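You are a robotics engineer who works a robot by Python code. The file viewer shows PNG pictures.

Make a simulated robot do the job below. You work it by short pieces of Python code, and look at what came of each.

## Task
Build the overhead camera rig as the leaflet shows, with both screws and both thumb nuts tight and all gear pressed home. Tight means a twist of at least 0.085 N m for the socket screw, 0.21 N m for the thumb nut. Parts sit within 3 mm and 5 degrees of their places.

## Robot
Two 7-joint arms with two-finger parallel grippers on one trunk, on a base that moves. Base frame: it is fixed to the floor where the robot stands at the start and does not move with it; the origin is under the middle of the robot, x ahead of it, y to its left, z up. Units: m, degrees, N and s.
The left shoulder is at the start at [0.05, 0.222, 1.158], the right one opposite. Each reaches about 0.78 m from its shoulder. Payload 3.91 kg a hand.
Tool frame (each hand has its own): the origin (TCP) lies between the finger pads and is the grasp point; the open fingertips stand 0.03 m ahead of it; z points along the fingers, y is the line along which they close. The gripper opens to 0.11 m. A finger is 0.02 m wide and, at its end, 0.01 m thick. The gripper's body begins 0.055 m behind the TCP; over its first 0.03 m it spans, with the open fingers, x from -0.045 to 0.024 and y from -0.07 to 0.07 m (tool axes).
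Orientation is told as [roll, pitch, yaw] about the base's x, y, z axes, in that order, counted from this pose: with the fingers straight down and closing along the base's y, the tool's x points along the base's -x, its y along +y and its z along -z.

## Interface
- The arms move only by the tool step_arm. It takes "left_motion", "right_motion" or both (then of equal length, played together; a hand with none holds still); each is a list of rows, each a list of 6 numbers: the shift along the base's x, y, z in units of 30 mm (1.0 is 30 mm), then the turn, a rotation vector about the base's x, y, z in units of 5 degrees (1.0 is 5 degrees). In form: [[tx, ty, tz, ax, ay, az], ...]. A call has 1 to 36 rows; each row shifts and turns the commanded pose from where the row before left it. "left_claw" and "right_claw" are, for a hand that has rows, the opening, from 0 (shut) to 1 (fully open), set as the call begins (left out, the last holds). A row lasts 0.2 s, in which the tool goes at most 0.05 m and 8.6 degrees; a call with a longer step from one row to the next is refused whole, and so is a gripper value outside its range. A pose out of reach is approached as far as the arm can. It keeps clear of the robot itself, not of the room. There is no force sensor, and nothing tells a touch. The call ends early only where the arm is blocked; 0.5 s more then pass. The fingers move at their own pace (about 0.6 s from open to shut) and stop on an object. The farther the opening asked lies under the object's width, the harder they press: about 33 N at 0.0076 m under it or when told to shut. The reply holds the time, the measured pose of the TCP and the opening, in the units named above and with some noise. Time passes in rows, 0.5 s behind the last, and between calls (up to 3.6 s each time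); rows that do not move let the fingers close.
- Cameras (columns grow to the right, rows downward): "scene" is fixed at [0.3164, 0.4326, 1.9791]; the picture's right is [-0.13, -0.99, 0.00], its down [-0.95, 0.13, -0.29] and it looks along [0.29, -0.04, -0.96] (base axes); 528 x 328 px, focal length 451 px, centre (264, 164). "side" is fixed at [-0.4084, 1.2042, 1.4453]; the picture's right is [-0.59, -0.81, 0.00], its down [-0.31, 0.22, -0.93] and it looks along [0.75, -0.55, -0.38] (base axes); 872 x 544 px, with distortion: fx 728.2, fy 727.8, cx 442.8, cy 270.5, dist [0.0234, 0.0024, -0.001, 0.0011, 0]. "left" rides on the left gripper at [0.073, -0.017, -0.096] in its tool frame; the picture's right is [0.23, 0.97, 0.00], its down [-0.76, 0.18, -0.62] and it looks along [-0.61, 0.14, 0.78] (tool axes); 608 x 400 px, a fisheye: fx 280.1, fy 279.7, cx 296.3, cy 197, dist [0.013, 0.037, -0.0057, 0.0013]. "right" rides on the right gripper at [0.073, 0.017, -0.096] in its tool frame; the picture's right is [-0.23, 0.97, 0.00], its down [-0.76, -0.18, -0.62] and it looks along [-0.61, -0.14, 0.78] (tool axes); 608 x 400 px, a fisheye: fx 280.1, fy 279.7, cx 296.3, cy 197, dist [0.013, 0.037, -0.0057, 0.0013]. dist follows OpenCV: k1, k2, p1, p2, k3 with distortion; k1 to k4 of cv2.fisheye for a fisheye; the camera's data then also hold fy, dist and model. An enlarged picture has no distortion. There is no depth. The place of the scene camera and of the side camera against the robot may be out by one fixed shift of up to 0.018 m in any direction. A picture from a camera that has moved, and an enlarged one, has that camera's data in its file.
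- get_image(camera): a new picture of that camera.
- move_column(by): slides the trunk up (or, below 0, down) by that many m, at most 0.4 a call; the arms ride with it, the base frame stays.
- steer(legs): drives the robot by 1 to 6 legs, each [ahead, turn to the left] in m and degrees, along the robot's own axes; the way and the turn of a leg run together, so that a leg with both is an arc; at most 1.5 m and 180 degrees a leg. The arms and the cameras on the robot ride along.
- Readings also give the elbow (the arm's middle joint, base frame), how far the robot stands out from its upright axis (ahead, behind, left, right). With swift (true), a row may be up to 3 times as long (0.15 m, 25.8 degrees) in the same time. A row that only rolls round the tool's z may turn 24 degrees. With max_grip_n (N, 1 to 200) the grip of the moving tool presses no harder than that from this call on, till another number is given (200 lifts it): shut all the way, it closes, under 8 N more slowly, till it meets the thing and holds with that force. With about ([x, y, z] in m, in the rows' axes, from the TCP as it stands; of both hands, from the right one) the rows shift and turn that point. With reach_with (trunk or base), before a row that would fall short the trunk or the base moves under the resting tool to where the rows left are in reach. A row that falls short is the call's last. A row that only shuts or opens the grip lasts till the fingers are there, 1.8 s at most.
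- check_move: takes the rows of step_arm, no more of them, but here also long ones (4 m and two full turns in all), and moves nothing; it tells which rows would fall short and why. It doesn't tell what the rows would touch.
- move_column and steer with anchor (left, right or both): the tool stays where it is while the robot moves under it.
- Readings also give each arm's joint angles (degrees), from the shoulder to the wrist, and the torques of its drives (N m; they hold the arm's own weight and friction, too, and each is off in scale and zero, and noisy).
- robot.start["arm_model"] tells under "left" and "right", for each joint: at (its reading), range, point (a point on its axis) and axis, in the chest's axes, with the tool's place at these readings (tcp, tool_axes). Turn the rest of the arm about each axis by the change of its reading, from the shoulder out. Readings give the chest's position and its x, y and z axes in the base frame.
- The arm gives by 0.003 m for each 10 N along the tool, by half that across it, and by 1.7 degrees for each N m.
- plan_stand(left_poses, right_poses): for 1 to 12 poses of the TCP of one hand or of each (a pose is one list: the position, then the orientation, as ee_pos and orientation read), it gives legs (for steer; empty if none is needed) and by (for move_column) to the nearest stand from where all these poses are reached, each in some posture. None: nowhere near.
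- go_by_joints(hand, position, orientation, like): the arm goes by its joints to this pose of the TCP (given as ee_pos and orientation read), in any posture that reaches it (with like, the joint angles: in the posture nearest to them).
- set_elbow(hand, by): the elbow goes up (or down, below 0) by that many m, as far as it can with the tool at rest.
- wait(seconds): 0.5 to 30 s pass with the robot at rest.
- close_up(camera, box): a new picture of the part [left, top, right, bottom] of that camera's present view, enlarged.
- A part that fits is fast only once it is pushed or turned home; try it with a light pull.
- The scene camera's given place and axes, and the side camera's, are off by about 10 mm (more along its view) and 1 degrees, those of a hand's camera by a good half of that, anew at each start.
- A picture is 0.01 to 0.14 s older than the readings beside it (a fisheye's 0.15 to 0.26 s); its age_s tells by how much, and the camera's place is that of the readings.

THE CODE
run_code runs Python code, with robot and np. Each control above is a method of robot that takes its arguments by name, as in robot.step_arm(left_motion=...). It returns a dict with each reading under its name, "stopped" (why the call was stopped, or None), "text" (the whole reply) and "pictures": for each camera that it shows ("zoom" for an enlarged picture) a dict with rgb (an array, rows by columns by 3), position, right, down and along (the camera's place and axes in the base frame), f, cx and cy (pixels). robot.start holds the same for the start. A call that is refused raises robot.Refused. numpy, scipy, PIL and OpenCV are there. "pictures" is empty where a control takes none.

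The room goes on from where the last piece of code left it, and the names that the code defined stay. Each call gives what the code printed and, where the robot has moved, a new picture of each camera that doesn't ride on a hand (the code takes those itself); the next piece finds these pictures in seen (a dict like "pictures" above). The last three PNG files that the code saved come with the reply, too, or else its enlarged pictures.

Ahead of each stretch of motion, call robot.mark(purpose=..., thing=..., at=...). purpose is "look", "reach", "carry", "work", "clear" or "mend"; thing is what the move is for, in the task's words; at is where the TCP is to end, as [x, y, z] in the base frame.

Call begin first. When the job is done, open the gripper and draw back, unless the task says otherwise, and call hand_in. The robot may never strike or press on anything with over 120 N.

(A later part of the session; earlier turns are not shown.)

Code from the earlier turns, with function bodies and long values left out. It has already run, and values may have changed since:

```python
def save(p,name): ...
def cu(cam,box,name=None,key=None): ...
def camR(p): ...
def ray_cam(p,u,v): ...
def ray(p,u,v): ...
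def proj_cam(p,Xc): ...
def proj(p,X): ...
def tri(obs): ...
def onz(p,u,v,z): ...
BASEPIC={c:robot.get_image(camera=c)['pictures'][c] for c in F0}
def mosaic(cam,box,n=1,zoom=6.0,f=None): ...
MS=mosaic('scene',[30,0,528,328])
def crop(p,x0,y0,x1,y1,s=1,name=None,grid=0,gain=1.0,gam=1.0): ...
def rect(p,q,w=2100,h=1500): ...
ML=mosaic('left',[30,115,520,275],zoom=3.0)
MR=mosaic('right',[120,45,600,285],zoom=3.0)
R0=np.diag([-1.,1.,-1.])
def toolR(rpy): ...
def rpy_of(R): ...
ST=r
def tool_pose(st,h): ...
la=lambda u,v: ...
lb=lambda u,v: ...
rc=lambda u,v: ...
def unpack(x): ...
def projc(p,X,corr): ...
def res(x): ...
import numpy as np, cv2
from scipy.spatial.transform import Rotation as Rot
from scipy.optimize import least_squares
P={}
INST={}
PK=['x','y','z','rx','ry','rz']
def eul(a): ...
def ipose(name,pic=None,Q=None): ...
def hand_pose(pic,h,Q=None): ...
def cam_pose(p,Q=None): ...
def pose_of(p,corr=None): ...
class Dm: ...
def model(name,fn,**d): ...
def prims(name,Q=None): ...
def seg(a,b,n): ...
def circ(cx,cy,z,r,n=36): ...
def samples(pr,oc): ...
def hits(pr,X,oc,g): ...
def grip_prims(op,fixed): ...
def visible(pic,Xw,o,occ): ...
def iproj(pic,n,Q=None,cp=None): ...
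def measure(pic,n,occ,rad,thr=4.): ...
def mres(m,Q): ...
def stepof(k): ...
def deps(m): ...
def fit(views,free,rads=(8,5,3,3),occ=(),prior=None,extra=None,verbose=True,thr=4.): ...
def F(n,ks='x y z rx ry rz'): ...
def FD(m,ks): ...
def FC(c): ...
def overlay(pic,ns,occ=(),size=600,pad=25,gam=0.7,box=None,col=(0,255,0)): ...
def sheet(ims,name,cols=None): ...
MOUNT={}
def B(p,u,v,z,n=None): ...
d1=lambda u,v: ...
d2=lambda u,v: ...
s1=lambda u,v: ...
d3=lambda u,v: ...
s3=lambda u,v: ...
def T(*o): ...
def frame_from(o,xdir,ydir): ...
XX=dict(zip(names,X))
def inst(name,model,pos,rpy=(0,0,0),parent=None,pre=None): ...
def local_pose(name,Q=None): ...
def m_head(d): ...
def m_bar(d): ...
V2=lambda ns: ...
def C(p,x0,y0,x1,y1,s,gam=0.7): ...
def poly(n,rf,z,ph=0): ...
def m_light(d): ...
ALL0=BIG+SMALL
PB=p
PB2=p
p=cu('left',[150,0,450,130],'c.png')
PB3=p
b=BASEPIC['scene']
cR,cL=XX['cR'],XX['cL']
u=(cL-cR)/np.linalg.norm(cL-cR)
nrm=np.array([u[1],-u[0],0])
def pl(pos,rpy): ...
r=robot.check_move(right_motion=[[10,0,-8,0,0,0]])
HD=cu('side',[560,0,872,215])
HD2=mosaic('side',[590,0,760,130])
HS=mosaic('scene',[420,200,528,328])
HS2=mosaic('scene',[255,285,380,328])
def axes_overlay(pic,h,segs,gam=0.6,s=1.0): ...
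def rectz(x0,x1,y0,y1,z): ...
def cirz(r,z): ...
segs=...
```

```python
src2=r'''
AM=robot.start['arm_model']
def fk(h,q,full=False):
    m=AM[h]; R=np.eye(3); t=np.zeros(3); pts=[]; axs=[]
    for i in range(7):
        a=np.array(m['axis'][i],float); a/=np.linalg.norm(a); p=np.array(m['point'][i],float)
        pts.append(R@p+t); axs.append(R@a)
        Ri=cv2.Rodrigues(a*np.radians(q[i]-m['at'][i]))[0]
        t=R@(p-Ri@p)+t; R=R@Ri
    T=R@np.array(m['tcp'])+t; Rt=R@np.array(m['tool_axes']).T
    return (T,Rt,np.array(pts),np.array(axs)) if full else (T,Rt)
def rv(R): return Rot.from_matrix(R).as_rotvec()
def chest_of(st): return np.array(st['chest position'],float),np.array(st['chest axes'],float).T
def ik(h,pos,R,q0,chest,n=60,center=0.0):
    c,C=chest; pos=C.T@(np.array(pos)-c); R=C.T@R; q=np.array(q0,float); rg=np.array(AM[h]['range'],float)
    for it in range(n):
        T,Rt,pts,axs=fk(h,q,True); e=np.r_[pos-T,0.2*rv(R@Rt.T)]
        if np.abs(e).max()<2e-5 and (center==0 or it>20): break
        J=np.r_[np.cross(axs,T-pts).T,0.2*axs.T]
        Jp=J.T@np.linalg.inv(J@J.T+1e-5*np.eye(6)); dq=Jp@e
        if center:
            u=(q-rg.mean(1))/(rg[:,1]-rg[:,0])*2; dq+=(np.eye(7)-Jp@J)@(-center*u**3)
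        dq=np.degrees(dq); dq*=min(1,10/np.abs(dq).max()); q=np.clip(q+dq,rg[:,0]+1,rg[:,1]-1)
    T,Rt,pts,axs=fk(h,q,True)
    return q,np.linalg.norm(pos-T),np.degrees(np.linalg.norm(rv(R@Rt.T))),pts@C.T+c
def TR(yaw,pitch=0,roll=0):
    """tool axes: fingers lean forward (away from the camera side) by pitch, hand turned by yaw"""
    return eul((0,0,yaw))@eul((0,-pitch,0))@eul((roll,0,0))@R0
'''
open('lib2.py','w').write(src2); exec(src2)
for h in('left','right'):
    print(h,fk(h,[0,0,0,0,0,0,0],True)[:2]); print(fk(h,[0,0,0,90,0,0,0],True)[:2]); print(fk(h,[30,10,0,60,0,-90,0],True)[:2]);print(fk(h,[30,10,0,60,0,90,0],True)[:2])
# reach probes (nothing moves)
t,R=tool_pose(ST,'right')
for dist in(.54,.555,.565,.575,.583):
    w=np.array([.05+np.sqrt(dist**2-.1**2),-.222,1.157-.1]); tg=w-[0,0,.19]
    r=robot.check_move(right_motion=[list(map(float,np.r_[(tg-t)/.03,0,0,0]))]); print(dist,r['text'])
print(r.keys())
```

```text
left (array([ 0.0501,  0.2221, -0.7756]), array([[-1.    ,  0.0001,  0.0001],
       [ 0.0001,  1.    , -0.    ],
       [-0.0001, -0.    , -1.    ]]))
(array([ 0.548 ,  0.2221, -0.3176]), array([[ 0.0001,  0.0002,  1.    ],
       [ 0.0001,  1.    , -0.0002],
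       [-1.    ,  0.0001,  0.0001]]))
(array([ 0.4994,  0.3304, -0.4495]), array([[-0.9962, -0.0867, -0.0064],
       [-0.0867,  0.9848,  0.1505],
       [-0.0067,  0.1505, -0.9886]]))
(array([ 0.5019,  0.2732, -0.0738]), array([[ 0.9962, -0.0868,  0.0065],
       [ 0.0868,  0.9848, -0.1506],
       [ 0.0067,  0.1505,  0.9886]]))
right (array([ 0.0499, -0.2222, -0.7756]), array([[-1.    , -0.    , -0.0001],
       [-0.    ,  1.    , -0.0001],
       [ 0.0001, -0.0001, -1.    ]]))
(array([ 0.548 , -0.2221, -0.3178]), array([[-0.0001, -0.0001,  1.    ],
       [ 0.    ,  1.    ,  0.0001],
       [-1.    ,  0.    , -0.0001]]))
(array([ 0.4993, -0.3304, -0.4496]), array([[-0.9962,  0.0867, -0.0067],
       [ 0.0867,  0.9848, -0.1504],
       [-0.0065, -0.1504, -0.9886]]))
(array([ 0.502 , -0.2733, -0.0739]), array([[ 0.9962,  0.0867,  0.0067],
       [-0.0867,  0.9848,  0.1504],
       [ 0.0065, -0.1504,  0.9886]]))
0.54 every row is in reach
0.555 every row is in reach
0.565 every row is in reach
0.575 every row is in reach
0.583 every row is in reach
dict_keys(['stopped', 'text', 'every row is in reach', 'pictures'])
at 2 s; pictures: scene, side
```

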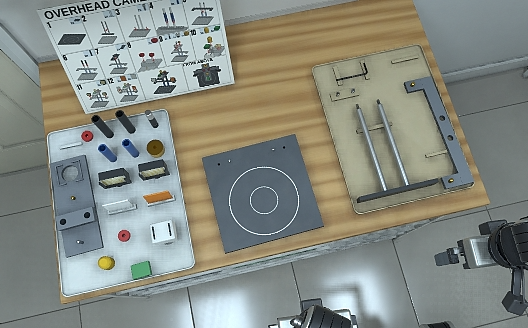

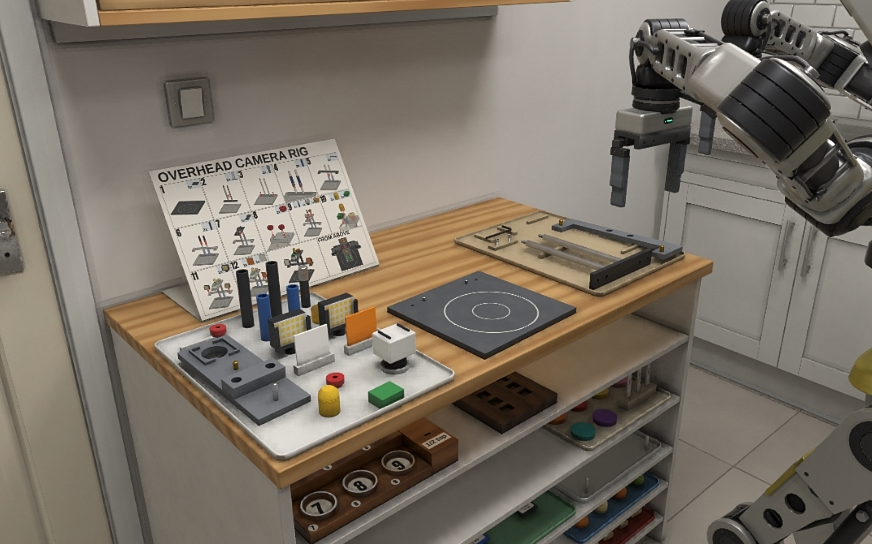

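```python
def stand(a,dep=-0.205,yaw=5.707,z=1.1573):
    c=nrm*(cR@nrm+dep)+u*a; c[2]=z; return c,eul((0,0,yaw))
def PW(x,y,z): t,R=ipose('plate'); return t+R@np.array([x,y,z])
PY=P['plate.rz']
def tcp_for(pt,R,beyond): return np.array(pt)-R[:,2]*beyond
pos=lambda n:ipose(n)[0]
keysL={'scrL':(PW(.1,.09,.016),TR(PY-90),.027),'b1':(pos('b1_0')+[0,0,.075],TR(5.7,40),.018),'k1':(pos('k1_0')+[0,0,.1],TR(5.7,40),.018),
'tubetop':(PW(.1,-.03,.38),TR(PY,40),.018),'tubebot':(PW(.1,-.03,.085),TR(PY,40),.018),'head':(pos('head0')+[0,0,.024],TR(98.7),.02),'headtop':(PW(.1,0,.3),TR(-81.9),.02),
'n1':(pos('n1_0')+[0,0,.009],TR(20,14),.025),'nutR':(PW(.1,-.03,.275),TR(0),.025),'mic':(pos('mic0')+[0,0,.07],TR(5.7,10),.02),'cw':(pos('cw0')+[0,0,.015],TR(5.7,0),.02),'cwtop':(PW(.16,0,.28),TR(PY,0),.02),
'batt':(pos('batt0')+[0,0,.012],TR(98),.025),'lR':(PW(.054,-.144,.19),TR(PY),.02),'fR':(PW(.045,-.144,.24),TR(PY-90),.025)}
keysR={'colpick':((.62,.048,.839),TR(6.3,-30),.016),'colplace':(PW(.1,0,.085),TR(PY,60),.016),'s1':(pos('s1_0')+[0,0,.019],TR(6.3,25),.026),'sL':(PW(.1,.09,.022),TR(PY,25),.026),'scrR':(PW(.1,-.09,.016),TR(PY+90),.027),
'bar':(pos('bar0')+[-.03,0,.008],TR(6.5,40),.024),'bartop':(PW(.1,-.03,.29),TR(PY+90,40),.024),'barbot':(PW(.1,-.03,.1),TR(PY+90,40),.024)}
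for a in(.33,.36):
    ch=stand(a); print('a',a,ch[0])
    for h,keys,q0 in(('left',keysL,[50,50,-20,70,70,-70,0]),('right',keysR,[50,50,-20,70,70,-70,0])):
        for k,(pt,R,b) in keys.items():
            tp=tcp_for(pt,R,b); q,e,er,pts_=ik(h,tp,R,q0,ch,center=.1); sh=pts_[1]
            print('  ',h,k,'reach %.3f'%np.linalg.norm(tp-R[:,2]*.19-sh),np.round(q),'err %.4f %.1f'%(e,er),'elbow',pts_[3])
```

```text
a 0.33 [0.2187 0.3535 1.1573]
   left scrL reach 0.445 [ 64.  25. -72.  89.  67. -95. -28.] err 0.0000 0.0 elbow [0.4876 0.7118 1.042 ]
   left b1 reach 0.402 [ 29.  58. -29. 101.  46. -63.  28.] err 0.0000 0.0 elbow [0.3168 0.8353 1.0208]
   left k1 reach 0.461 [ 45.  48. -35.  84.  47. -65.  20.] err 0.0000 0.0 elbow [0.3827 0.8085 1.0233]
   left tubetop reach 0.438 [ 114.    7.  -75.   91.   74. -104.   82.] err 0.0000 0.0 elbow [0.5137 0.6246 1.2818]
   left tubebot reach 0.393 [  48.    4.  -65.  104.    9. -104.   69.] err 0.0000 0.0 elbow [0.4726 0.6067 0.9647]
   left head reach 0.437 [ 21.  67. -20.  92.  69. -93. 102.] err 0.0000 0.0 elbow [0.2795 0.8565 1.0515]
   left headtop reach 0.506 [ 104.    7.  -75.   69.   98. -111.  -22.] err 0.0000 0.0 elbow [0.5311 0.6228 1.235 ]
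   left n1 reach 0.565 [ 62.  33. -42.  39.  49. -76.  11.] err 0.0000 0.0 elbow [0.4643 0.7531 1.0507]
   left nutR reach 0.514 [ 100.    1.  -72.   65.   92. -111.   61.] err 0.0000 0.0 elbow [0.5387 0.5953 1.2147]
   left mic reach 0.533 [ 67.  25. -54.  57.  55. -90.  23.] err 0.0000 0.0 elbow [0.4932 0.7171 1.0617]
   left cw reach 0.506 [ 59.  32. -56.  69.  60. -94.  28.] err 0.0000 0.0 elbow [0.4614 0.745  1.0334]
   left cwtop reach 0.549 [  98.   -2.  -66.   49.   81. -113.   53.] err 0.0000 0.0 elbow [0.5403 0.5824 1.2082]
   left batt reach 0.243 [-33.  66.  14. 139.  61. -92. 131.] err 0.0000 0.0 elbow [0.1703 0.8465 1.0479]
   left lR reach 0.532 [  89.  -17.  -72.   58.   79. -105.   76.] err 0.0000 0.0 elbow [0.5345 0.5023 1.1568]
   left fR reach 0.536 [  98.  -17.  -73.   56.   88. -107.  -13.] err 0.0000 0.0 elbow [0.5305 0.5001 1.2013]
   right colpick reach 0.461 [  55.   54.  -65.   84.   84. -111.   28.] err 0.0000 0.0 elbow [ 0.4709 -0.0772  1.0553]
   right colplace reach 0.352 [ 27.   9. -59. 114. -23. -87.  55.] err 0.0000 0.0 elbow [0.4358 0.1227 0.8972]
   right s1 reach 0.465 [ 48.  39. -46.  83.  44. -76.  29.] err 0.0000 0.0 elbow [ 0.4952 -0.0173  1.0051]
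   right sL reach 0.460 [ 52.  -4. -69.  84.  25. -97.  68.] err 0.0000 0.0 elbow [0.524  0.2012 0.9829]
   right scrR reach 0.452 [ 65.  24. -72.  87.  67. -95. -34.] err 0.0000 0.0 elbow [0.5556 0.0607 1.0438]
   right bar reach 0.402 [-31.  53.  32. 101.  67. -52. -12.] err 0.0000 0.0 elbow [ 0.2405 -0.1126  1.0024]
   right bartop reach 0.446 [ 79.  27. -48.  89. 101. -92. -31.] err 0.0000 0.0 elbow [0.5703 0.0416 1.118 ]
   right barbot reach 0.433 [ 54.  29. -50.  93.  86. -80. -44.] err 0.0000 0.0 elbow [0.5252 0.0274 1.0095]
a 0.36 [0.2157 0.3834 1.1573]
   left scrL reach 0.454 [ 65.  20. -74.  86.  66. -95. -26.] err 0.0000 0.0 elbow [0.4962 0.7187 1.0428]
   left b1 reach 0.393 [ 31.  55. -32. 104.  42. -66.  33.] err 0.0000 0.0 elbow [0.3252 0.8575 1.0132]
   left k1 reach 0.453 [ 46.  46. -37.  87.  43. -67.  24.] err 0.0000 0.0 elbow [0.388  0.8309 1.0194]
   left tubetop reach 0.456 [ 114.    2.  -75.   86.   72. -104.   82.] err 0.0000 0.0 elbow [0.5136 0.6248 1.2826]
   left tubebot reach 0.413 [  50.   -1.  -67.   98.    8. -104.   70.] err 0.0000 0.0 elbow [0.4758 0.61   0.9703]
   left head reach 0.421 [ 21.  66. -21.  96.  68. -95. 107.] err 0.0000 0.0 elbow [0.2809 0.8824 1.0431]
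   left headtop reach 0.520 [ 104.    1.  -74.   63.   96. -111.  -22.] err 0.0000 0.0 elbow [0.5312 0.6226 1.2346]
   left n1 reach 0.556 [ 61.  33. -44.  45.  49. -78.  16.] err 0.0000 0.0 elbow [0.4592 0.781  1.0435]
   left nutR reach 0.530 [ 100.   -5.  -70.   59.   88. -111.   60.] err 0.0000 0.0 elbow [0.5359 0.5928 1.2135]
   left mic reach 0.533 [ 68.  22. -55.  57.  54. -90.  26.] err 0.0000 0.0 elbow [0.4975 0.7325 1.0613]
   left cw reach 0.506 [ 60.  29. -58.  69.  60. -95.  31.] err 0.0000 0.0 elbow [0.4675 0.761  1.0317]
   left cwtop reach 0.562 [  99.   -8.  -63.   41.   76. -113.   51.] err 0.0000 0.0 elbow [0.5353 0.5773 1.2097]
   left batt reach 0.231 [-22.  70.  -1. 141.  60. -90. 140.] err 0.0000 0.0 elbow [0.1972 0.8861 1.0557]
   left lR reach 0.553 [ 95. -22. -81.  47.  89. -99.  73.] err 0.0105 1.1 elbow [0.522  0.5068 1.186 ]
   left fR reach 0.557 [ 103.  -22.  -80.   45.   96. -102.  -17.] err 0.0177 1.9 elbow [0.5154 0.5062 1.2232]
   right colpick reach 0.469 [  54.   56.  -63.   82.   83. -111.   22.] err 0.0000 0.0 elbow [ 0.4605 -0.0549  1.0586]
   right colplace reach 0.334 [ 25.  14. -56. 118. -21. -86.  54.] err 0.0000 0.0 elbow [0.4249 0.1268 0.8956]
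   right s1 reach 0.469 [ 47.  41. -44.  82.  47. -75.  25.] err 0.0000 0.0 elbow [0.4849 0.     1.0087]
   right sL reach 0.441 [ 51.   1. -68.  90.  25. -98.  68.] err 0.0000 0.0 elbow [0.5226 0.2029 0.977 ]
   right scrR reach 0.444 [ 64.  28. -71.  89.  67. -95. -36.] err 0.0000 0.0 elbow [0.5445 0.0673 1.0433]
   right bar reach 0.425 [-29.  54.  33.  95.  71. -53. -19.] err 0.0000 0.0 elbow [ 0.2452 -0.0842  1.0024]
   right bartop reach 0.444 [ 78.  31. -47.  90. 103. -94. -33.] err 0.0000 0.0 elbow [0.5594 0.0515 1.1161]
   right barbot reach 0.431 [ 52.  33. -47.  93.  88. -81. -47.] err 0.0000 0.0 elbow [0.5129 0.0385 1.0102]
at 2 s; pictures: none, as the robot has not moved
```

```python
def ony(p,uu,vv,y):
    o,d=ray(p,uu,vv); return o+d*(y-o[1])/d[1]
print('knee',ony(PB,517,530,.16),'hip',ony(PB,836,328,.165),'hip front',ony(PB,786,170,.17),ony(PB,786,170,.1))
p=cu('left',[200,0,420,60],'a.png')
p=cu('side',[740,100,872,420],'b.png')
for dep,z in((-.16,1.232),(-.175,1.232)):
  for a in(.33,):
    ch=stand(a,dep,z=z); print('a',a,ch[0])
    for h,keys,q0 in(('left',keysL,[50,50,-20,70,70,-70,0]),('right',keysR,[50,50,-20,70,70,-70,0])):
        for k,(pt,R,b) in keys.items():
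            tp=tcp_for(pt,R,b); q,e,er,pts_=ik(h,tp,R,q0,ch,center=.1); sh=pts_[1]
            print('  ',h,k,'reach %.3f'%np.linalg.norm(tp-R[:,2]*.19-sh),np.round(q),'err %.4f %.1f'%(e,er),'elbow',pts_[3])
```

```text
knee [0.1389 0.16   0.4661] hip [-0.0521  0.165   0.7827] hip front [-0.0011  0.17    0.8803] [0.0266 0.1    0.842 ]
a 0.33 [0.2635 0.358  1.232 ]
   left scrL reach 0.427 [ 52.  26. -72.  94.  56. -91. -25.] err 0.0000 0.0 elbow [0.498  0.7208 1.0662]
   left b1 reach 0.390 [ 11.  58. -25. 105.  37. -52.  32.] err 0.0000 0.0 elbow [0.3161 0.837  1.076 ]
   left k1 reach 0.440 [ 29.  51. -31.  91.  41. -57.  24.] err 0.0000 0.0 elbow [0.3789 0.8178 1.0687]
   left tubetop reach 0.377 [ 109.    9.  -81.  108.   72. -103.   97.] err 0.0000 0.0 elbow [0.5661 0.6388 1.334 ]
   left tubebot reach 0.386 [ 30.   4. -65. 106.  -8. -99.  66.] err 0.0000 0.0 elbow [0.4473 0.6026 0.9785]
   left head reach 0.426 [  1.  68. -14.  95.  66. -80. 103.] err 0.0000 0.0 elbow [0.2851 0.8585 1.1153]
   left headtop reach 0.446 [  95.   13.  -76.   89.   95. -105.  -10.] err 0.0000 0.0 elbow [0.5782 0.6588 1.2636]
   left n1 reach 0.546 [ 48.  38. -40.  51.  49. -70.  16.] err 0.0000 0.0 elbow [0.4631 0.7747 1.0802]
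   left nutR reach 0.459 [  93.    7.  -77.   85.   92. -104.   72.] err 0.0000 0.0 elbow [0.585  0.6321 1.2505]
   left mic reach 0.503 [ 55.  31. -53.  70.  51. -85.  28.] err 0.0000 0.0 elbow [0.4988 0.7432 1.0887]
   left cw reach 0.486 [ 47.  35. -55.  76.  55. -88.  31.] err 0.0000 0.0 elbow [0.4674 0.7594 1.0672]
   left cwtop reach 0.492 [  90.    8.  -73.   74.   85. -107.   67.] err 0.0000 0.0 elbow [0.5847 0.6367 1.238 ]
   left batt reach 0.257 [-44.  52.  10. 136.  43. -85. 122.] err 0.0000 0.0 elbow [0.1559 0.8084 1.0894]
   left lR reach 0.496 [  79.  -13.  -78.   73.   75. -101.   86.] err 0.0000 0.0 elbow [0.5791 0.5252 1.181 ]
   left fR reach 0.493 [  89.  -13.  -79.   74.   86. -101.   -1.] err 0.0000 0.0 elbow [0.5838 0.5265 1.2307]
   right colpick reach 0.450 [  39.   55.  -58.   88.   77. -103.   27.] err 0.0000 0.0 elbow [ 0.4813 -0.0792  1.0947]
   right colplace reach 0.362 [ 10.   9. -58. 112. -37. -76.  58.] err 0.0000 0.0 elbow [0.3992 0.1187 0.9415]
   right s1 reach 0.450 [ 34.  40. -44.  88.  38. -69.  32.] err 0.0000 0.0 elbow [ 0.4974 -0.0235  1.0439]
   right sL reach 0.455 [ 37.  -4. -69.  86.  10. -93.  68.] err 0.0000 0.0 elbow [0.5153 0.1995 1.0012]
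   right scrR reach 0.434 [ 52.  26. -72.  92.  57. -91. -31.] err 0.0000 0.0 elbow [0.5685 0.0533 1.0684]
   right bar reach 0.417 [-39.  48.  28.  97.  69. -39. -21.] err 0.0000 0.0 elbow [ 0.2524 -0.0949  1.0706]
   right bartop reach 0.387 [ 66.  33. -48. 105.  96. -86. -27.] err 0.0000 0.0 elbow [0.5886 0.0148 1.1388]
   right barbot reach 0.408 [ 41.  32. -50. 100.  79. -73. -45.] err 0.0000 0.0 elbow [0.5278 0.0149 1.0427]
a 0.33 [0.2486 0.3565 1.232 ]
   left scrL reach 0.440 [ 53.  25. -72.  91.  57. -91. -28.] err 0.0000 0.0 elbow [0.4889 0.7136 1.069 ]
   left b1 reach 0.402 [ 15.  56. -26. 101.  38. -53.  30.] err 0.0000 0.0 elbow [0.3138 0.8304 1.0703]
   left k1 reach 0.453 [ 32.  49. -32.  87.  42. -57.  22.] err 0.0000 0.0 elbow [0.3775 0.8097 1.0673]
   left tubetop reach 0.387 [ 108.    9.  -80.  105.   70. -103.   94.] err 0.0000 0.0 elbow [0.5537 0.638  1.3264]
   left tubebot reach 0.396 [ 32.   4. -64. 103.  -6. -97.  66.] err 0.0000 0.0 elbow [0.4408 0.6016 0.9839]
   left head reach 0.437 [  6.  65. -16.  92.  65. -82. 101.] err 0.0000 0.0 elbow [0.2832 0.8522 1.1047]
   left headtop reach 0.459 [  94.   11.  -76.   85.   93. -106.  -13.] err 0.0000 0.0 elbow [0.565  0.6518 1.2597]
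   left n1 reach 0.559 [ 51.  34. -40.  43.  48. -69.  12.] err 0.0000 0.0 elbow [0.4667 0.7599 1.0863]
   left nutR reach 0.471 [  92.    6.  -76.   81.   89. -105.   69.] err 0.0000 0.0 elbow [0.5712 0.6248 1.2456]
   left mic reach 0.518 [ 56.  28. -53.  64.  51. -84.  25.] err 0.0000 0.0 elbow [0.4946 0.7304 1.0927]
   left cw reach 0.500 [ 49.  33. -55.  71.  55. -87.  28.] err 0.0000 0.0 elbow [0.4634 0.7483 1.0693]
   left cwtop reach 0.506 [  90.    6.  -71.   69.   83. -107.   64.] err 0.0000 0.0 elbow [0.5713 0.626  1.236 ]
   left batt reach 0.266 [-40.  57.   6. 134.  45. -83. 125.] err 0.0000 0.0 elbow [0.163  0.8226 1.0959]
   left lR reach 0.506 [  78.  -14.  -76.   69.   73. -101.   82.] err 0.0000 0.0 elbow [0.5629 0.5196 1.1791]
   left fR reach 0.503 [  88.  -14.  -78.   70.   84. -101.   -5.] err 0.0000 0.0 elbow [0.5682 0.5218 1.2281]
   right colpick reach 0.463 [  41.   53.  -59.   84.   76. -104.   26.] err 0.0000 0.0 elbow [ 0.4768 -0.0722  1.0928]
   right colplace reach 0.370 [ 12.   9. -58. 110. -35. -75.  58.] err 0.0000 0.0 elbow [0.3952 0.1197 0.944 ]
   right s1 reach 0.463 [ 36.  38. -44.  84.  38. -69.  30.] err 0.0000 0.0 elbow [ 0.4926 -0.0158  1.045 ]
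   right sL reach 0.464 [ 39.  -4. -69.  83.  12. -91.  67.] err 0.0000 0.0 elbow [0.507  0.2007 1.0072]
   right scrR reach 0.447 [ 54.  24. -72.  89.  57. -90. -34.] err 0.0000 0.0 elbow [0.5581 0.0589 1.0711]
   right bar reach 0.423 [-37.  52.  24.  95.  70. -37. -18.] err 0.0000 0.0 elbow [ 0.2531 -0.1075  1.0802]
   right bartop reach 0.402 [ 67.  32. -49. 101.  95. -86. -30.] err 0.0000 0.0 elbow [0.5776 0.0195 1.1412]
   right barbot reach 0.422 [ 42.  31. -50.  96.  80. -74. -47.] err 0.0000 0.0 elbow [0.52   0.0209 1.0452]
at 2 s; pictures: a.png, b.png
```

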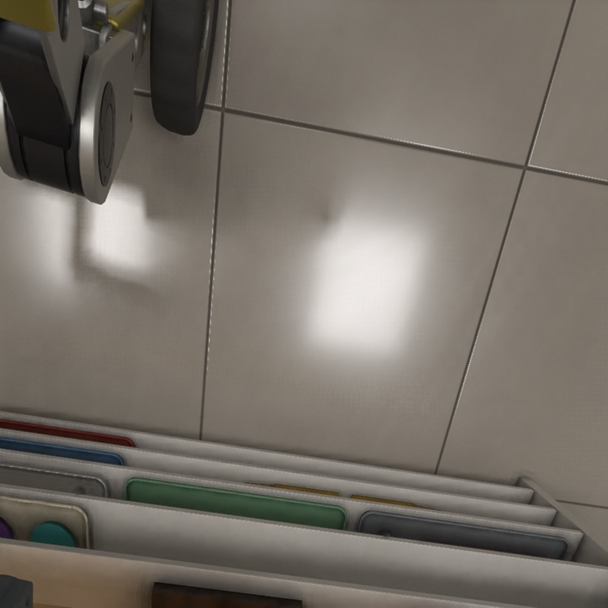

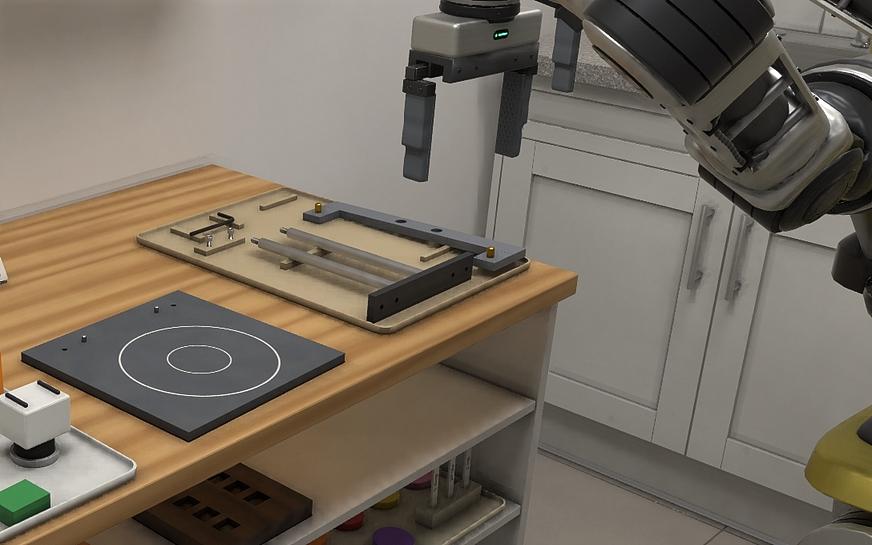

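```python
src3=r'''
from scipy.spatial.transform import Slerp
LOG=[]; CMD={}
def upd(r,show=True):
    global ST
    ST={k:v for k,v in r.items() if k!='pictures'}; LOG.append(ST)
    if r.get('stopped'): print('STOPPED:',r['stopped'])
    return ST
def rep(h):
    s='t=%.1f %s %s %s op=%.4f q=%s tq=%s chest=%s'%(ST['t'],h,ST[h+'_ee_pos'],ST[h+'_orientation'],ST[h+'_opening'],ST[h+'_joint angles'],ST[h+'_joint torques'],ST['chest position'])
    if h in CMD:
        t,R=tool_pose(ST,h); s+='\n   meas-cmd mm %s deg %s'%(np.round((t-CMD[h][0])*1000,2),np.round(np.degrees(rv(R@CMD[h][1].T)),2))
    print(s)
def mark(purpose,thing,at): robot.mark(purpose=purpose,thing=thing,at=[round(float(v),4) for v in at])
def dense(start,wps,win=0.4,dt=0.02):
    """wps: (pos,R[,v[,w]]) ; returns poses every 0.2 s on a blended path"""
    ps=[np.array(start[0],float)]; qs=[Rot.from_matrix(start[1]).as_quat()]; p0,Ra=start
    for w in wps:
        p1,Rb=np.array(w[0],float),w[1]; v=w[2] if len(w)>2 else .2; om=w[3] if len(w)>3 else 40.
        d=rv(Rb@Ra.T); n=max(1,int(np.ceil(max(np.linalg.norm(p1-p0)/v,np.degrees(np.linalg.norm(d))/om)/dt)))
        for i in range(1,n+1):
            ps.append(p0+(p1-p0)*i/n); q=(Rot.from_rotvec(d*i/n)*Rot.from_matrix(Ra)).as_quat()
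            qs.append(q if q@qs[-1]>0 else -q)
        p0,Ra=p1,Rb
    k=max(1,int(round(win/dt))); A=np.c_[np.array(ps),np.array(qs)]
    A=np.r_[np.repeat(A[:1],k-1,0),A,np.repeat(A[-1:],k-1,0)]; c=np.cumsum(np.r_[np.zeros((1,7)),A],0); A=(c[k:]-c[:-k])/k
    n=int(np.ceil((len(A)-1)*dt/0.2)); s=np.linspace(0,len(A)-1,n+1)[1:]
    A=np.stack([np.interp(s,np.arange(len(A)),A[:,j]) for j in range(7)],1)
    return [(a[:3],Rot.from_quat(a[3:]).as_matrix()) for a in A]
def rows_of(start,poses):
    out=[]; p0,Ra=start
    for p1,Rb in poses:
        out.append([float(v) for v in np.r_[(p1-p0)/.03,np.degrees(rv(Rb@Ra.T))/5]]); p0,Ra=p1,Rb
    return out
def cmd(h):
    if h not in CMD: CMD[h]=tool_pose(ST,h)
    return CMD[h]
def simq(h,poses,q0=None):
    q=np.array(q0 if q0 is not None else ST[h+'_joint angles']); out=[]
    for p,R in poses:
        q,e,er,pts=ik(h,p,R,q,chest_of(ST),n=25); out.append((q,e,er,pts))
    return out
def check(h,wps,win=0.4,start=None):
    st=start or cmd(h); poses=dense(st,wps,win); rows=rows_of(cmd(h),poses)
    print(len(rows),'rows;',robot.check_move(**{h+'_motion':rows[:36]})['text'])
    sq=simq(h,poses)
    for i in sorted(set(list(range(0,len(sq),max(1,len(sq)//5)))+[len(sq)-1])): print('   ',i,np.round(sq[i][0]),'err %.4f'%sq[i][1],'elbow',np.round(sq[i][3][3],3))
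def go(h,wps,claw=None,win=0.4,pre=0,post=0,quiet=False,**kw):
    """claw: opening in m"""
    poses=[cmd(h)]*pre+(dense(cmd(h),wps,win) if wps else []); poses+=[poses[-1] if poses else cmd(h)]*post
    return play({h:poses},{h:claw},quiet,**kw)
def play(paths,claws={},quiet=False,**kw):
    n=max(len(v) for v in paths.values()); paths={h:v+[v[-1]]*(n-len(v)) for h,v in paths.items()}
    for i in range(0,n,36):
        a=dict(kw)
        for h,v in paths.items():
            a[h+'_motion']=rows_of(cmd(h),v[i:i+36])
            if claws.get(h) is not None and i==0: a[h+'_claw']=float(np.clip(claws[h]/.11,0,1))
        r=robot.step_arm(**a); upd(r)
        for h,v in paths.items(): CMD[h]=v[i:i+36][-1]
        if r.get('stopped'):
            print(r['text'])
            for h in paths: CMD[h]=tool_pose(ST,h)
            break
    if not quiet:
        for h in paths: rep(h)
    return r
'''
open('lib3.py','w').write(src3); exec(src3)
def drive_end(legs,s=(0,0,0)):
    x,y,th=s
    for L_,a in legs:
        for i in range(200): th+=a/400; x+=L_/200*np.cos(np.radians(th)); y+=L_/200*np.sin(np.radians(th)); th+=a/400
    return np.array([x,y,th])
goal=stand(.325,-.175)[0]; pre_goal=goal-nrm*.06
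sl=least_squares(lambda v:(drive_end([[.02,v[0]],[v[1],0],[.14,5.7-v[0]]])[:2]-pre_goal[:2]),[70,.2])
legs=[[.02,float(sl.x[0])],[float(sl.x[1]),0.],[.14,float(5.7-sl.x[0])]]; print(legs,goal)
mark('reach','column',(.62,.048,.86))
r=robot.move_column(by=0.065); upd(r); print(r['text'])
r=robot.steer(legs=legs); upd(r); print(r['text'])
```

```text
[[0.02, 73.73501299517386], [0.2604830502076324, 0.0], [0.14, -68.03501299517386]] [0.2491 0.3515 1.1573]
t: 3.4
left_ee_pos: [0.2579, 0.3437, 1.2178]
left_orientation: [-0.1, 0.0, 0.0]
left_opening: 0.1099
left_joint angles: [24.5, 120.0, 2.3, 125.7, 129.2, -95.6, 31.7]
left_joint torques: [3.28, 7.3, 4.07, -4.06, 0.19, -0.08, -0.07]
left_elbow: [0.0059, 0.4797, 1.3676]
right_ee_pos: [0.3402, 0.0312, 1.2313]
right_orientation: [0.0, -0.1, 0.0]
right_opening: 0.1096
right_joint angles: [110.4, 7.6, -74.0, 92.6, -68.0, 106.7, -88.9]
right_joint torques: [11.39, 1.23, 5.37, -2.16, 0.14, 0.03, -0.05]
right_elbow: [0.3272, -0.2449, 1.3315]
trunk travel left (down, up): [-0.465, 0.017]
robot x, y, heading: [-0.0013, 0.0005, -0.1]
stands out: [0.398, 0.293, 0.554, 0.3]
chest position: [-0.0007, 0.0, 1.222]
chest axes: [[1.0, 0.0, -0.0001], [0.0, 1.0, 0.0], [0.0001, 0.0, 1.0]]
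STOPPED: stopped in leg 3: the robot was blocked (the scanner: something stands in the base's way); the commanded pose is now the measured one
t: 14.8
left_ee_pos: [0.2225, 0.76, 1.2191]
left_orientation: [-0.1, -0.1, 27.0]
left_opening: 0.1099
left_joint angles: [24.5, 120.0, 2.5, 125.6, 129.3, -95.6, 31.7]
left_joint torques: [2.81, 6.86, 3.79, -3.59, 0.07, 0.0, -0.04]
left_elbow: [-0.0651, 0.7661, 1.3665]
right_ee_pos: [0.4364, 0.5181, 1.2322]
right_orientation: [0.0, 0.1, 27.0]
right_opening: 0.1096
right_joint angles: [110.4, 7.6, -73.9, 92.6, -67.9, 106.8, -88.8]
right_joint torques: [11.09, 1.8, 5.21, -1.99, 0.04, -0.07, -0.01]
right_elbow: [0.5495, 0.2681, 1.3322]
trunk travel left (down, up): [-0.464, 0.018]
robot x, y, heading: [0.1485, 0.3384, 26.9]
stands out: [0.397, 0.293, 0.554, 0.3]
chest position: [0.1468, 0.3364, 1.2232]
chest axes: [[0.8913, 0.4535, 0.0], [-0.4535, 0.8913, 0.0], [0.0, 0.0, 1.0]]
stopped in leg 3: the robot was blocked (the scanner: something stands in the base's way); the commanded pose is now the measured one
at 15 s; pictures: scene, side
```

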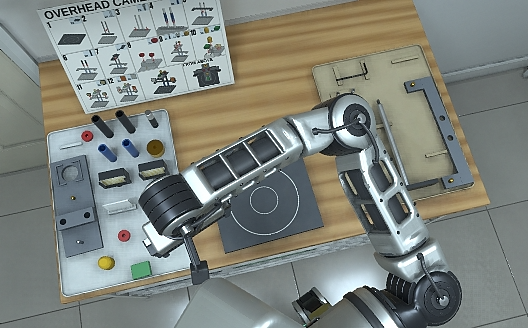

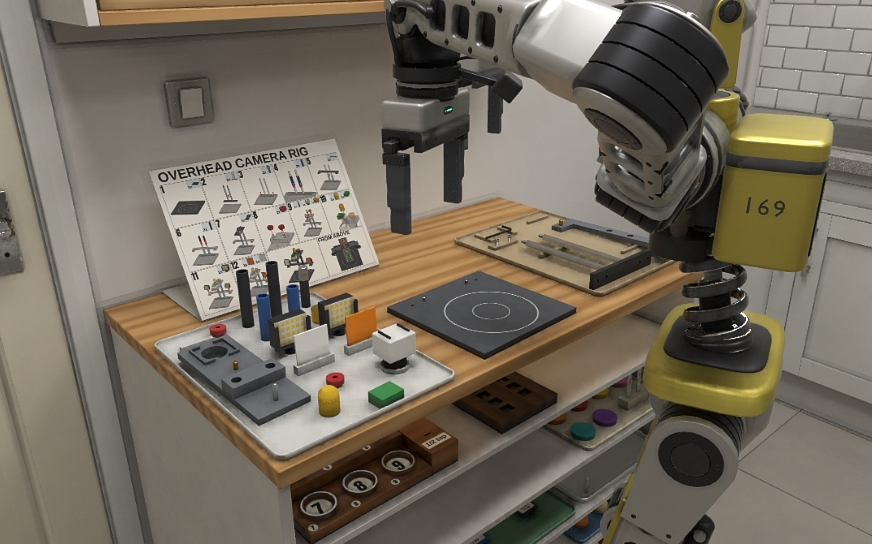

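```python
r=robot.steer(legs=[[0.0,-21.2],[0.065,0.0]]); upd(r); print(r['text'])
x,y,th=ST['robot x, y, heading']; print('depth',np.array([x,y,0])@nrm-cR@nrm,'along',np.array([x,y,0])@u)
```

```text
STOPPED: stopped in leg 2: the robot was blocked (the scanner: something stands in the base's way); the commanded pose is now the measured one
t: 18.2
left_ee_pos: [0.3651, 0.7065, 1.2189]
left_orientation: [0.0, -0.2, 6.6]
left_opening: 0.1099
left_joint angles: [24.3, 120.1, 2.6, 125.6, 129.3, -95.5, 31.7]
left_joint torques: [2.77, 6.88, 3.56, -3.63, 0.08, 0.02, -0.05]
left_elbow: [0.0993, 0.8138, 1.368]
right_ee_pos: [0.4815, 0.4057, 1.2329]
right_orientation: [0.0, 0.0, 6.5]
right_opening: 0.1096
right_joint angles: [110.4, 7.7, -73.9, 92.6, -68.0, 106.8, -88.8]
right_joint torques: [11.0, 2.01, 5.03, -1.72, 0.03, -0.06, 0.01]
right_elbow: [0.5009, 0.1297, 1.3319]
trunk travel left (down, up): [-0.464, 0.018]
robot x, y, heading: [0.1507, 0.3324, 6.2]
stands out: [0.397, 0.293, 0.554, 0.3]
chest position: [0.1468, 0.3364, 1.2232]
chest axes: [[0.9935, 0.1137, 0.0], [-0.1137, 0.9935, 0.0], [0.0, 0.0, 1.0]]
stopped in leg 2: the robot was blocked (the scanner: something stands in the base's way); the commanded pose is now the measured one
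depth -0.27476314916648964 along 0.31576596006262553
at 18 s; pictures: scene, side
```

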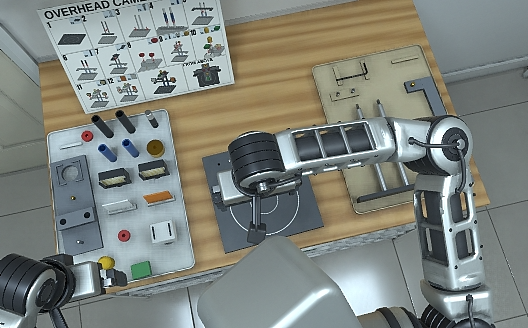

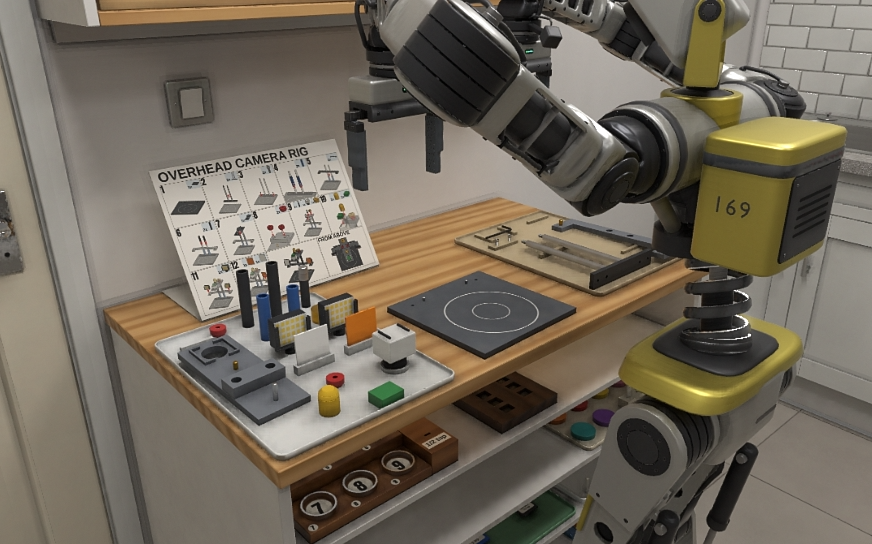

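```python
ch=chest_of(ST); print(ch)
keysR={'colpre':((.63,.049,.95),TR(6.3,-25),.02),'colpick':((.62,.048,.839),TR(6.3,-25),.02),'colplace':(PW(.1,0,.085),TR(PY,65),.02),'s1':(pos('s1_0')+[0,0,.019],TR(6.3,30),.026),'s2':(pos('s2_0')+[0,0,.019],TR(6.3,30),.026),'sL':(PW(.1,.09,.022),TR(PY+20,30),.026),'scrR':(PW(.1,-.09,.016),TR(PY+90),.027),
'bar':(pos('bar0')+[-.03,0,.008],TR(6.5,40),.024),'bartop':(PW(.1,-.03,.29),TR(PY+90,40),.024),'barbot':(PW(.1,-.03,.1),TR(PY+90,40),.024)}
for h,keys,q0 in(('left',keysL,[50,50,-20,70,70,-70,0]),('right',keysR,[50,50,-20,70,70,-70,0])):
    for k,(pt,R,b) in keys.items():
        tp=tcp_for(pt,R,b); q,e,er,pts_=ik(h,tp,R,q0,ch,center=.1); sh=pts_[1]
        print('  ',h,k,'reach %.3f'%np.linalg.norm(tp-R[:,2]*.19-sh),np.round(q),'err %.4f %.1f'%(e,er),'elbow',pts_[3])
pt,R,b=keysR['colpre']; tp=tcp_for(pt,R,b); q1=ik('right',tp,R,[50,50,-20,70,70,-70,0],ch,center=.1)[0]; q0=np.array(ST['right_joint angles']); t0_=np.array(ST['right_ee_pos'])
for s in np.linspace(0,1,9):
    T_=ch[0]+ch[1]@fk('right',q0+(q1-q0)*s)[0]; d=(tp-t0_)/np.linalg.norm(tp-t0_); k=np.clip((T_-t0_)@d,0,np.linalg.norm(tp-t0_)); print(round(s,2),T_,np.linalg.norm(T_-t0_-k*d).round(3))
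for h in('left','right'):
    p=robot.get_image(camera=h)['pictures'][h]; t,R=tool_pose(ST,h); print(h,(np.array(p['position'])-t)@R,np.degrees(rv(R.T@camR(p)@MOUNT['right' if h=='right' else 'left'][1].T)))
    T_,R_=fk(h,ST[h+'_joint angles']); print('  fk-reading',(ch[0]+ch[1]@T_-t)*1000)
```

```text
(array([0.1468, 0.3364, 1.2232]), array([[ 0.9935, -0.1137,  0.    ],
       [ 0.1137,  0.9935,  0.    ],
       [ 0.    ,  0.    ,  1.    ]]))
   left scrL reach 0.531 [ 61.  13. -68.  58.  59. -87. -47.] err 0.0000 0.0 elbow [0.4256 0.6393 1.0875]
   left b1 reach 0.493 [ 38.  42. -34.  73.  42. -54.  14.] err 0.0000 0.0 elbow [0.3041 0.7691 1.0535]
   left k1 reach 0.550 [ 54.  31. -37.  49.  45. -52.   2.] err 0.0000 0.0 elbow [0.3757 0.73   1.0845]
   left tubetop reach 0.462 [  97.    5.  -71.   84.   55. -101.   71.] err 0.0000 0.0 elbow [0.4635 0.6056 1.2649]
   left tubebot reach 0.464 [ 45.   2. -61.  83.   5. -85.  62.] err 0.0000 0.0 elbow [0.3882 0.5811 1.0193]
   left head reach 0.521 [ 38.  48. -27.  63.  53. -90.  88.] err 0.0000 0.0 elbow [0.2875 0.7909 1.0701]
   left headtop reach 0.550 [  94.   -1.  -70.   49.   80. -108.  -39.] err 0.0000 0.0 elbow [0.4679 0.572  1.2528]
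   left n1 reach 0.655 [ 68.  20. -45.  13.  45. -63.   1.] err 0.0665 4.9 elbow [0.4284 0.6808 1.1288]
   left nutR reach 0.560 [  90.   -8.  -63.   43.   69. -108.   41.] err 0.0000 0.0 elbow [0.4683 0.5379 1.2338]
   left mic reach 0.619 [ 77.   2. -48.   3.  46. -69.  -1.] err 0.0326 2.7 elbow [0.4628 0.5928 1.168 ]
   left cw reach 0.598 [ 71.   4. -49.   4.  48. -74.  -2.] err 0.0108 0.9 elbow [0.455  0.6003 1.1395]
   left cwtop reach 0.600 [  99.  -20.  -52.    3.   54. -100.   24.] err 0.0129 1.2 elbow [0.4519 0.4776 1.2773]
   left batt reach 0.338 [ -2.  59. -17. 117.  54. -89. 124.] err 0.0000 0.0 elbow [0.1557 0.8149 1.0645]
   left lR reach 0.578 [ 86. -22. -74.  29.  72. -95.  55.] err 0.0367 3.6 elbow [0.4526 0.4649 1.2084]
   left fR reach 0.575 [ 93. -22. -76.  32.  81. -99. -33.] err 0.0232 2.4 elbow [0.4522 0.4646 1.242 ]
   right colpre reach 0.507 [  68.   45.  -69.   68.   83. -113.   22.] err 0.0000 0.0 elbow [ 0.4521 -0.0528  1.1484]
   right colpick reach 0.528 [  53.   39.  -59.   60.   70. -105.   16.] err 0.0000 0.0 elbow [ 0.4392 -0.03    1.0861]
   right colplace reach 0.433 [ 23.   5. -52.  93. -32. -64.  60.] err 0.0000 0.0 elbow [0.3513 0.1285 0.9546]
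   right s1 reach 0.539 [ 49.  25. -44.  55.  37. -58.  19.] err 0.0000 0.0 elbow [0.4523 0.0352 1.0546]
   right s2 reach 0.544 [ 49.  28. -42.  52.  41. -57.  12.] err 0.0000 0.0 elbow [0.4492 0.0197 1.0592]
   right sL reach 0.511 [ 49.  -3. -65.  67.  23. -70.  40.] err 0.0000 0.0 elbow [0.4438 0.1825 1.0337]
   right scrR reach 0.537 [ 62.  11. -68.  56.  59. -86. -51.] err 0.0000 0.0 elbow [0.4885 0.1139 1.09  ]
   right bar reach 0.464 [ -8.  65.  -8.  83.  69. -32.  -5.] err 0.0000 0.0 elbow [ 0.2548 -0.1454  1.0937]
   right bartop reach 0.503 [ 75.  20. -49.  70.  93. -90. -46.] err 0.0000 0.0 elbow [0.5082 0.0647 1.162 ]
   right barbot reach 0.516 [ 55.  18. -49.  65.  83. -78. -62.] err 0.0000 0.0 elbow [0.4715 0.071  1.068 ]
0.0 [0.4814 0.4056 1.2325] 0.0
0.12 [0.4565 0.469  1.2598] 0.073
0.25 [0.4967 0.5068 1.3367] 0.146
0.38 [0.6156 0.4911 1.3945] 0.227
0.5 [0.7636 0.4148 1.3718] 0.314
0.62 [0.8621 0.3001 1.2609] 0.347
0.75 [0.8596 0.186  1.1126] 0.276
0.88 [0.7656 0.1021 0.9998] 0.14
1.0 [0.6384 0.0499 0.9681] 0.0
left [ 0.071  -0.0172 -0.0954] [0.1175 0.1058 0.0263]
  fk-reading [-1.0561 -0.1753 -0.074 ]
right [ 0.0711  0.0187 -0.0945] [-0.0888 -0.092  -0.0125]
  fk-reading [-0.1412 -0.0648 -0.4461]
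at 18 s; pictures: none, as the robot has not moved
```

```python
sd=BASEPIC['side']; sd['cam']='side'
def on_depth(p,uu,vv,dep):
    o,d=ray(p,uu,vv); X=o+d*((cR@nrm+dep)-o@nrm)/(d@nrm); return np.array([dep,X@u,X[2]])
for dep in(.30,.35,.40,.66): print([on_depth(sd,a,b,dep) for a,b in((100,23),(560,1),(55,42),(497,15),(43,8))])
p=crop(sd,0,0,600,130,2.4,'a.png')
for h in('left','right'):
    p=robot.get_image(camera=h)['pictures'][h]; save(p,h+'.png')
```

```text
[array([0.3   , 0.8975, 1.3719]), array([ 0.3   , -0.0222,  1.3695]), array([0.3   , 0.9555, 1.3519]), array([0.3   , 0.1627, 1.3508]), array([0.3   , 0.9609, 1.392 ])]
[array([0.35  , 0.8815, 1.3685]), array([ 0.35  , -0.0822,  1.366 ]), array([0.35  , 0.9423, 1.3475]), array([0.35  , 0.1116, 1.3464]), array([0.35  , 0.948 , 1.3896])]
[array([0.4   , 0.8656, 1.3651]), array([ 0.4   , -0.1422,  1.3625]), array([0.4   , 0.9292, 1.3432]), array([0.4   , 0.0605, 1.342 ]), array([0.4   , 0.9351, 1.3872])]
[array([0.66  , 0.7826, 1.3475]), array([ 0.66  , -0.4541,  1.3443]), array([0.66  , 0.8607, 1.3206]), array([ 0.66  , -0.2055,  1.3191]), array([0.66  , 0.868 , 1.3745])]
at 18 s; pictures: a.png, left.png, right.png
```

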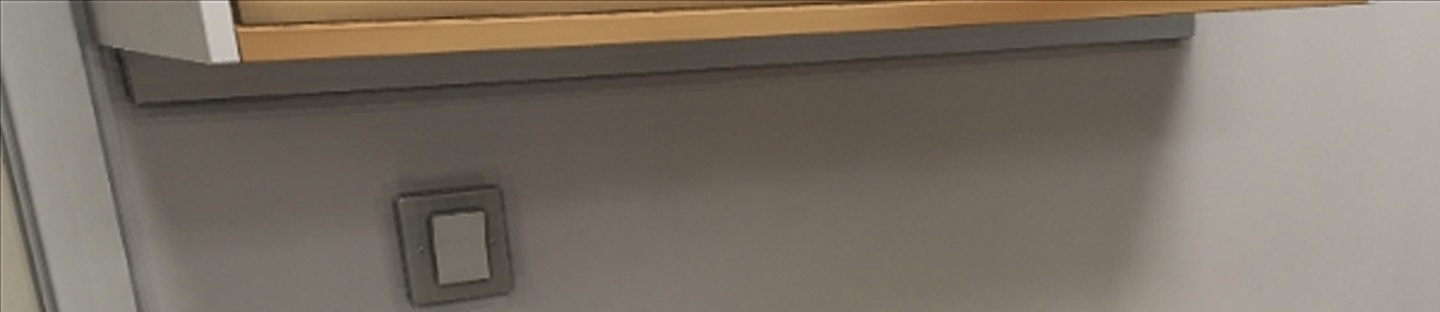

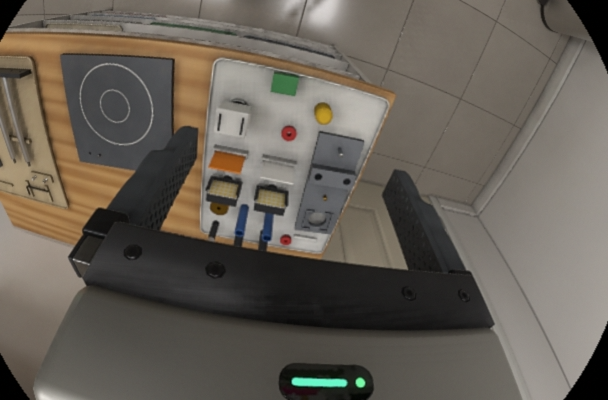

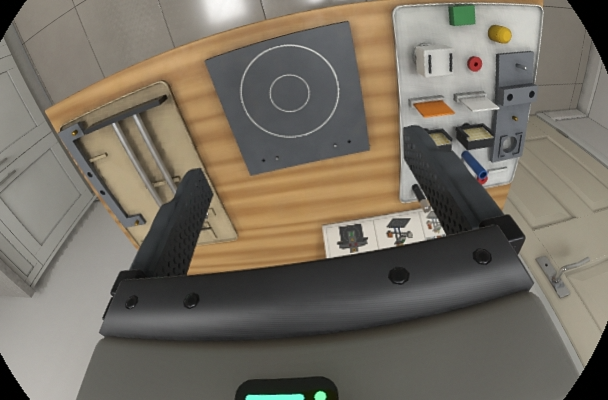

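```python
src4=r'''
NATIVE={'scene':(528,328),'side':(872,544),'left':(608,400),'right':(608,400)}
PRI={}
def state():
    """freeze the present readings, averaged with the hand pictures' own poses, with a fit correction per hand"""
    st=ST
    if 'sid' in st: return st
    st['sid']=len(LOG); st['native']={}; st['hp']={}
    for h in('left','right'):
        p=robot.get_image(camera=h)['pictures'][h]; p['cam']=h; st['native'][h]=p
        t,R=tool_pose(st,h); R2=camR(p)@MOUNT[h][1].T; Rm=Rot.from_rotvec(rv(R2@R.T)/2).as_matrix()@R
        t2=np.array(p['position'])-Rm@MOUNT[h][0]; st['hp'][h]=((t+t2)/2,Rm); st['raw_'+h]=(t,t2)
        for k in PK:
            n='h%d%s.%s'%(st['sid'],h,k); P[n]=0.; PRI[n]=(0.,0.0007 if len(k)==1 else 0.1)
        p['st']=st
    return st
def FH(st,h): return ['h%d%s.%s'%(st['sid'],h,k) for k in PK]
def hand_pose(pic,h,Q=None):
    st=state() if pic is None else pic['st']; Q=Q or P
    if 'hp' not in st: return tool_pose(st,h)
    t,R=st['hp'][h]; v=[Q[k] for k in FH(st,h)]
    return t+np.array(v[:3]),cv2.Rodrigues(np.radians(np.array(v[3:])))[0]@R
def deps(m):
    c=m['pic']['cam']; sid=m['pic']['st'].get('sid',-1); d={'cam.'+c+'.',INST[m['n']]['model']+':','h%d%s.'%(sid,c)}; n=m['n']
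    while n in INST: d.add(n+'.'); n=INST[n]['parent']
    d.add('h%d%s.'%(sid,n)); return tuple(d)
def native(cam):
    st=state()
    if cam in('left','right'): return st['native'][cam]
    p=dict(BASEPIC[cam]); p['cam']=cam; p['st']=st; return p
def pts_of(items,pic):
    X=[]
    for it in items: X.append(iproj(pic,it)[0] if isinstance(it,str) else np.atleast_2d(it))
    return np.concatenate(X)
def look(cam,items,pad=6,maxzoom=None,n=1):
    """one enlargement round the given parts or points"""
    nat=native(cam); W,H=NATIVE[cam]; uv=proj(nat,pts_of(items,nat))
    ok=(uv[:,0]>0)&(uv[:,0]<W)&(uv[:,1]>-25)&(uv[:,1]<H+25)
    if not ok.any(): print('not in view',cam,items if isinstance(items[0],str) else ''); return None
    uv=uv[ok]; lo=uv.min(0)-pad; hi=uv.max(0)+pad; mz=maxzoom or 6.
    mn=np.array([W,H])/mz if cam in('scene','side') else np.array([608,608])/mz*0.9
    c=(lo+hi)/2; sz=np.minimum(np.maximum(hi-lo,mn),[W,H]); lo=np.clip(c-sz/2,0,np.array([W,H])-sz)
    p=cu(cam,list(lo)+list(lo+sz))
    if n>1: p['rgb']=np.mean([p['rgb']]+[cu(cam,list(lo)+list(lo+sz))['rgb'] for i in range(n-1)],0).round().astype(np.uint8)
    p['st']=state(); return p
def lookm(cam,items,pad=6):
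    nat=native(cam); W,H=NATIVE[cam]; uv=proj(nat,pts_of(items,nat)); lo=np.clip(uv.min(0)-pad,0,[W,H]); hi=np.clip(uv.max(0)+pad,0,[W,H])
    p=mosaic(cam,list(lo)+list(hi)); p['st']=state(); return p
def fitp(views,free,**k):
    pr={n:PRI[n] for n in free if n in PRI}; pr.update(k.pop('prior',{})); return fit(views,free,prior=pr,**k)
'''
open('lib4.py','w').write(src4); exec(src4)
# common nominal mount; the camera corrections take up the rest
ST0=MS['st']; old={h:cam_pose(p) for h,p in(('left',ML),('right',MR))}
def nominal(sg):
    rt=np.array([-.2277*sg,.9737,0]); al=np.array([-.6063,-.142*sg,.7824]); al-=rt*(al@rt)/(rt@rt); rt/=np.linalg.norm(rt); al/=np.linalg.norm(al)
    return np.array([.0727,.017*sg,-.0958]),np.stack([rt,np.cross(al,rt),al],1)
for h,sg,pp in(('left',-1,ML),('right',1,MR)):
    MOUNT[h]=nominal(sg); t,R=tool_pose(ST0,h); o0,Rc0=t+R@MOUNT[h][0],R@MOUNT[h][1]
    v=np.r_[(old[h][0]-o0)@Rc0,np.degrees(rv(Rc0.T@old[h][1]))]; print(h,v)
    for i in range(6): P['cam.%s.%d'%(h,i)]=float(v[i])
ST0['sid']=0; ST0['hp']={}
for h,pp in(('left',ML),('right',MR)):
    t,R=tool_pose(ST0,h); t2=np.array(pp['position'])-R@MOUNT[h][0]; ST0['hp'][h]=((t+t2)/2,R)
    for k,v in zip(PK,list(t-(t+t2)/2)+[0,0,0]): n='h0%s.%s'%(h,k); P[n]=float(v); PRI[n]=(0.,0.0007 if len(k)==1 else 0.1)
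S1=state(); print(S1['raw_left'],S1['raw_right'])
A1=[(look('right',['plate']),['plate']),(look('right',['col0']),['col0']),(look('right',['head0']),['head0']),(look('right',['camera0','batt0','wind0','n2_0']),['camera0','batt0','wind0','n2_0']),
    (look('left',['plate']),['plate']),(look('left',['head0']),['head0']),(look('left',['camera0','batt0','wind0','n2_0']),['camera0','batt0','wind0','n2_0']),(look('left',['b1_0','b2_0','k1_0','k2_0','lL0','lR0','cw0','n1_0']),['b1_0','b2_0','lL0','lR0','n1_0'])]
sheet([overlay(p,ns,occ=ALL0,size=440) for p,ns in A1],'a.png',4)
```

```text
left [-0.0013 -0.0006 -0.0041  0.3497  0.3146 -0.105 ]
right [-0.0035 -0.0014 -0.0009  0.0329  0.1979 -0.1263]
(array([0.3651, 0.7065, 1.2189]), array([0.3667, 0.7064, 1.2184])) (array([0.4815, 0.4057, 1.2329]), array([0.4829, 0.4076, 1.2316]))
at 18 s; pictures: a.png
```

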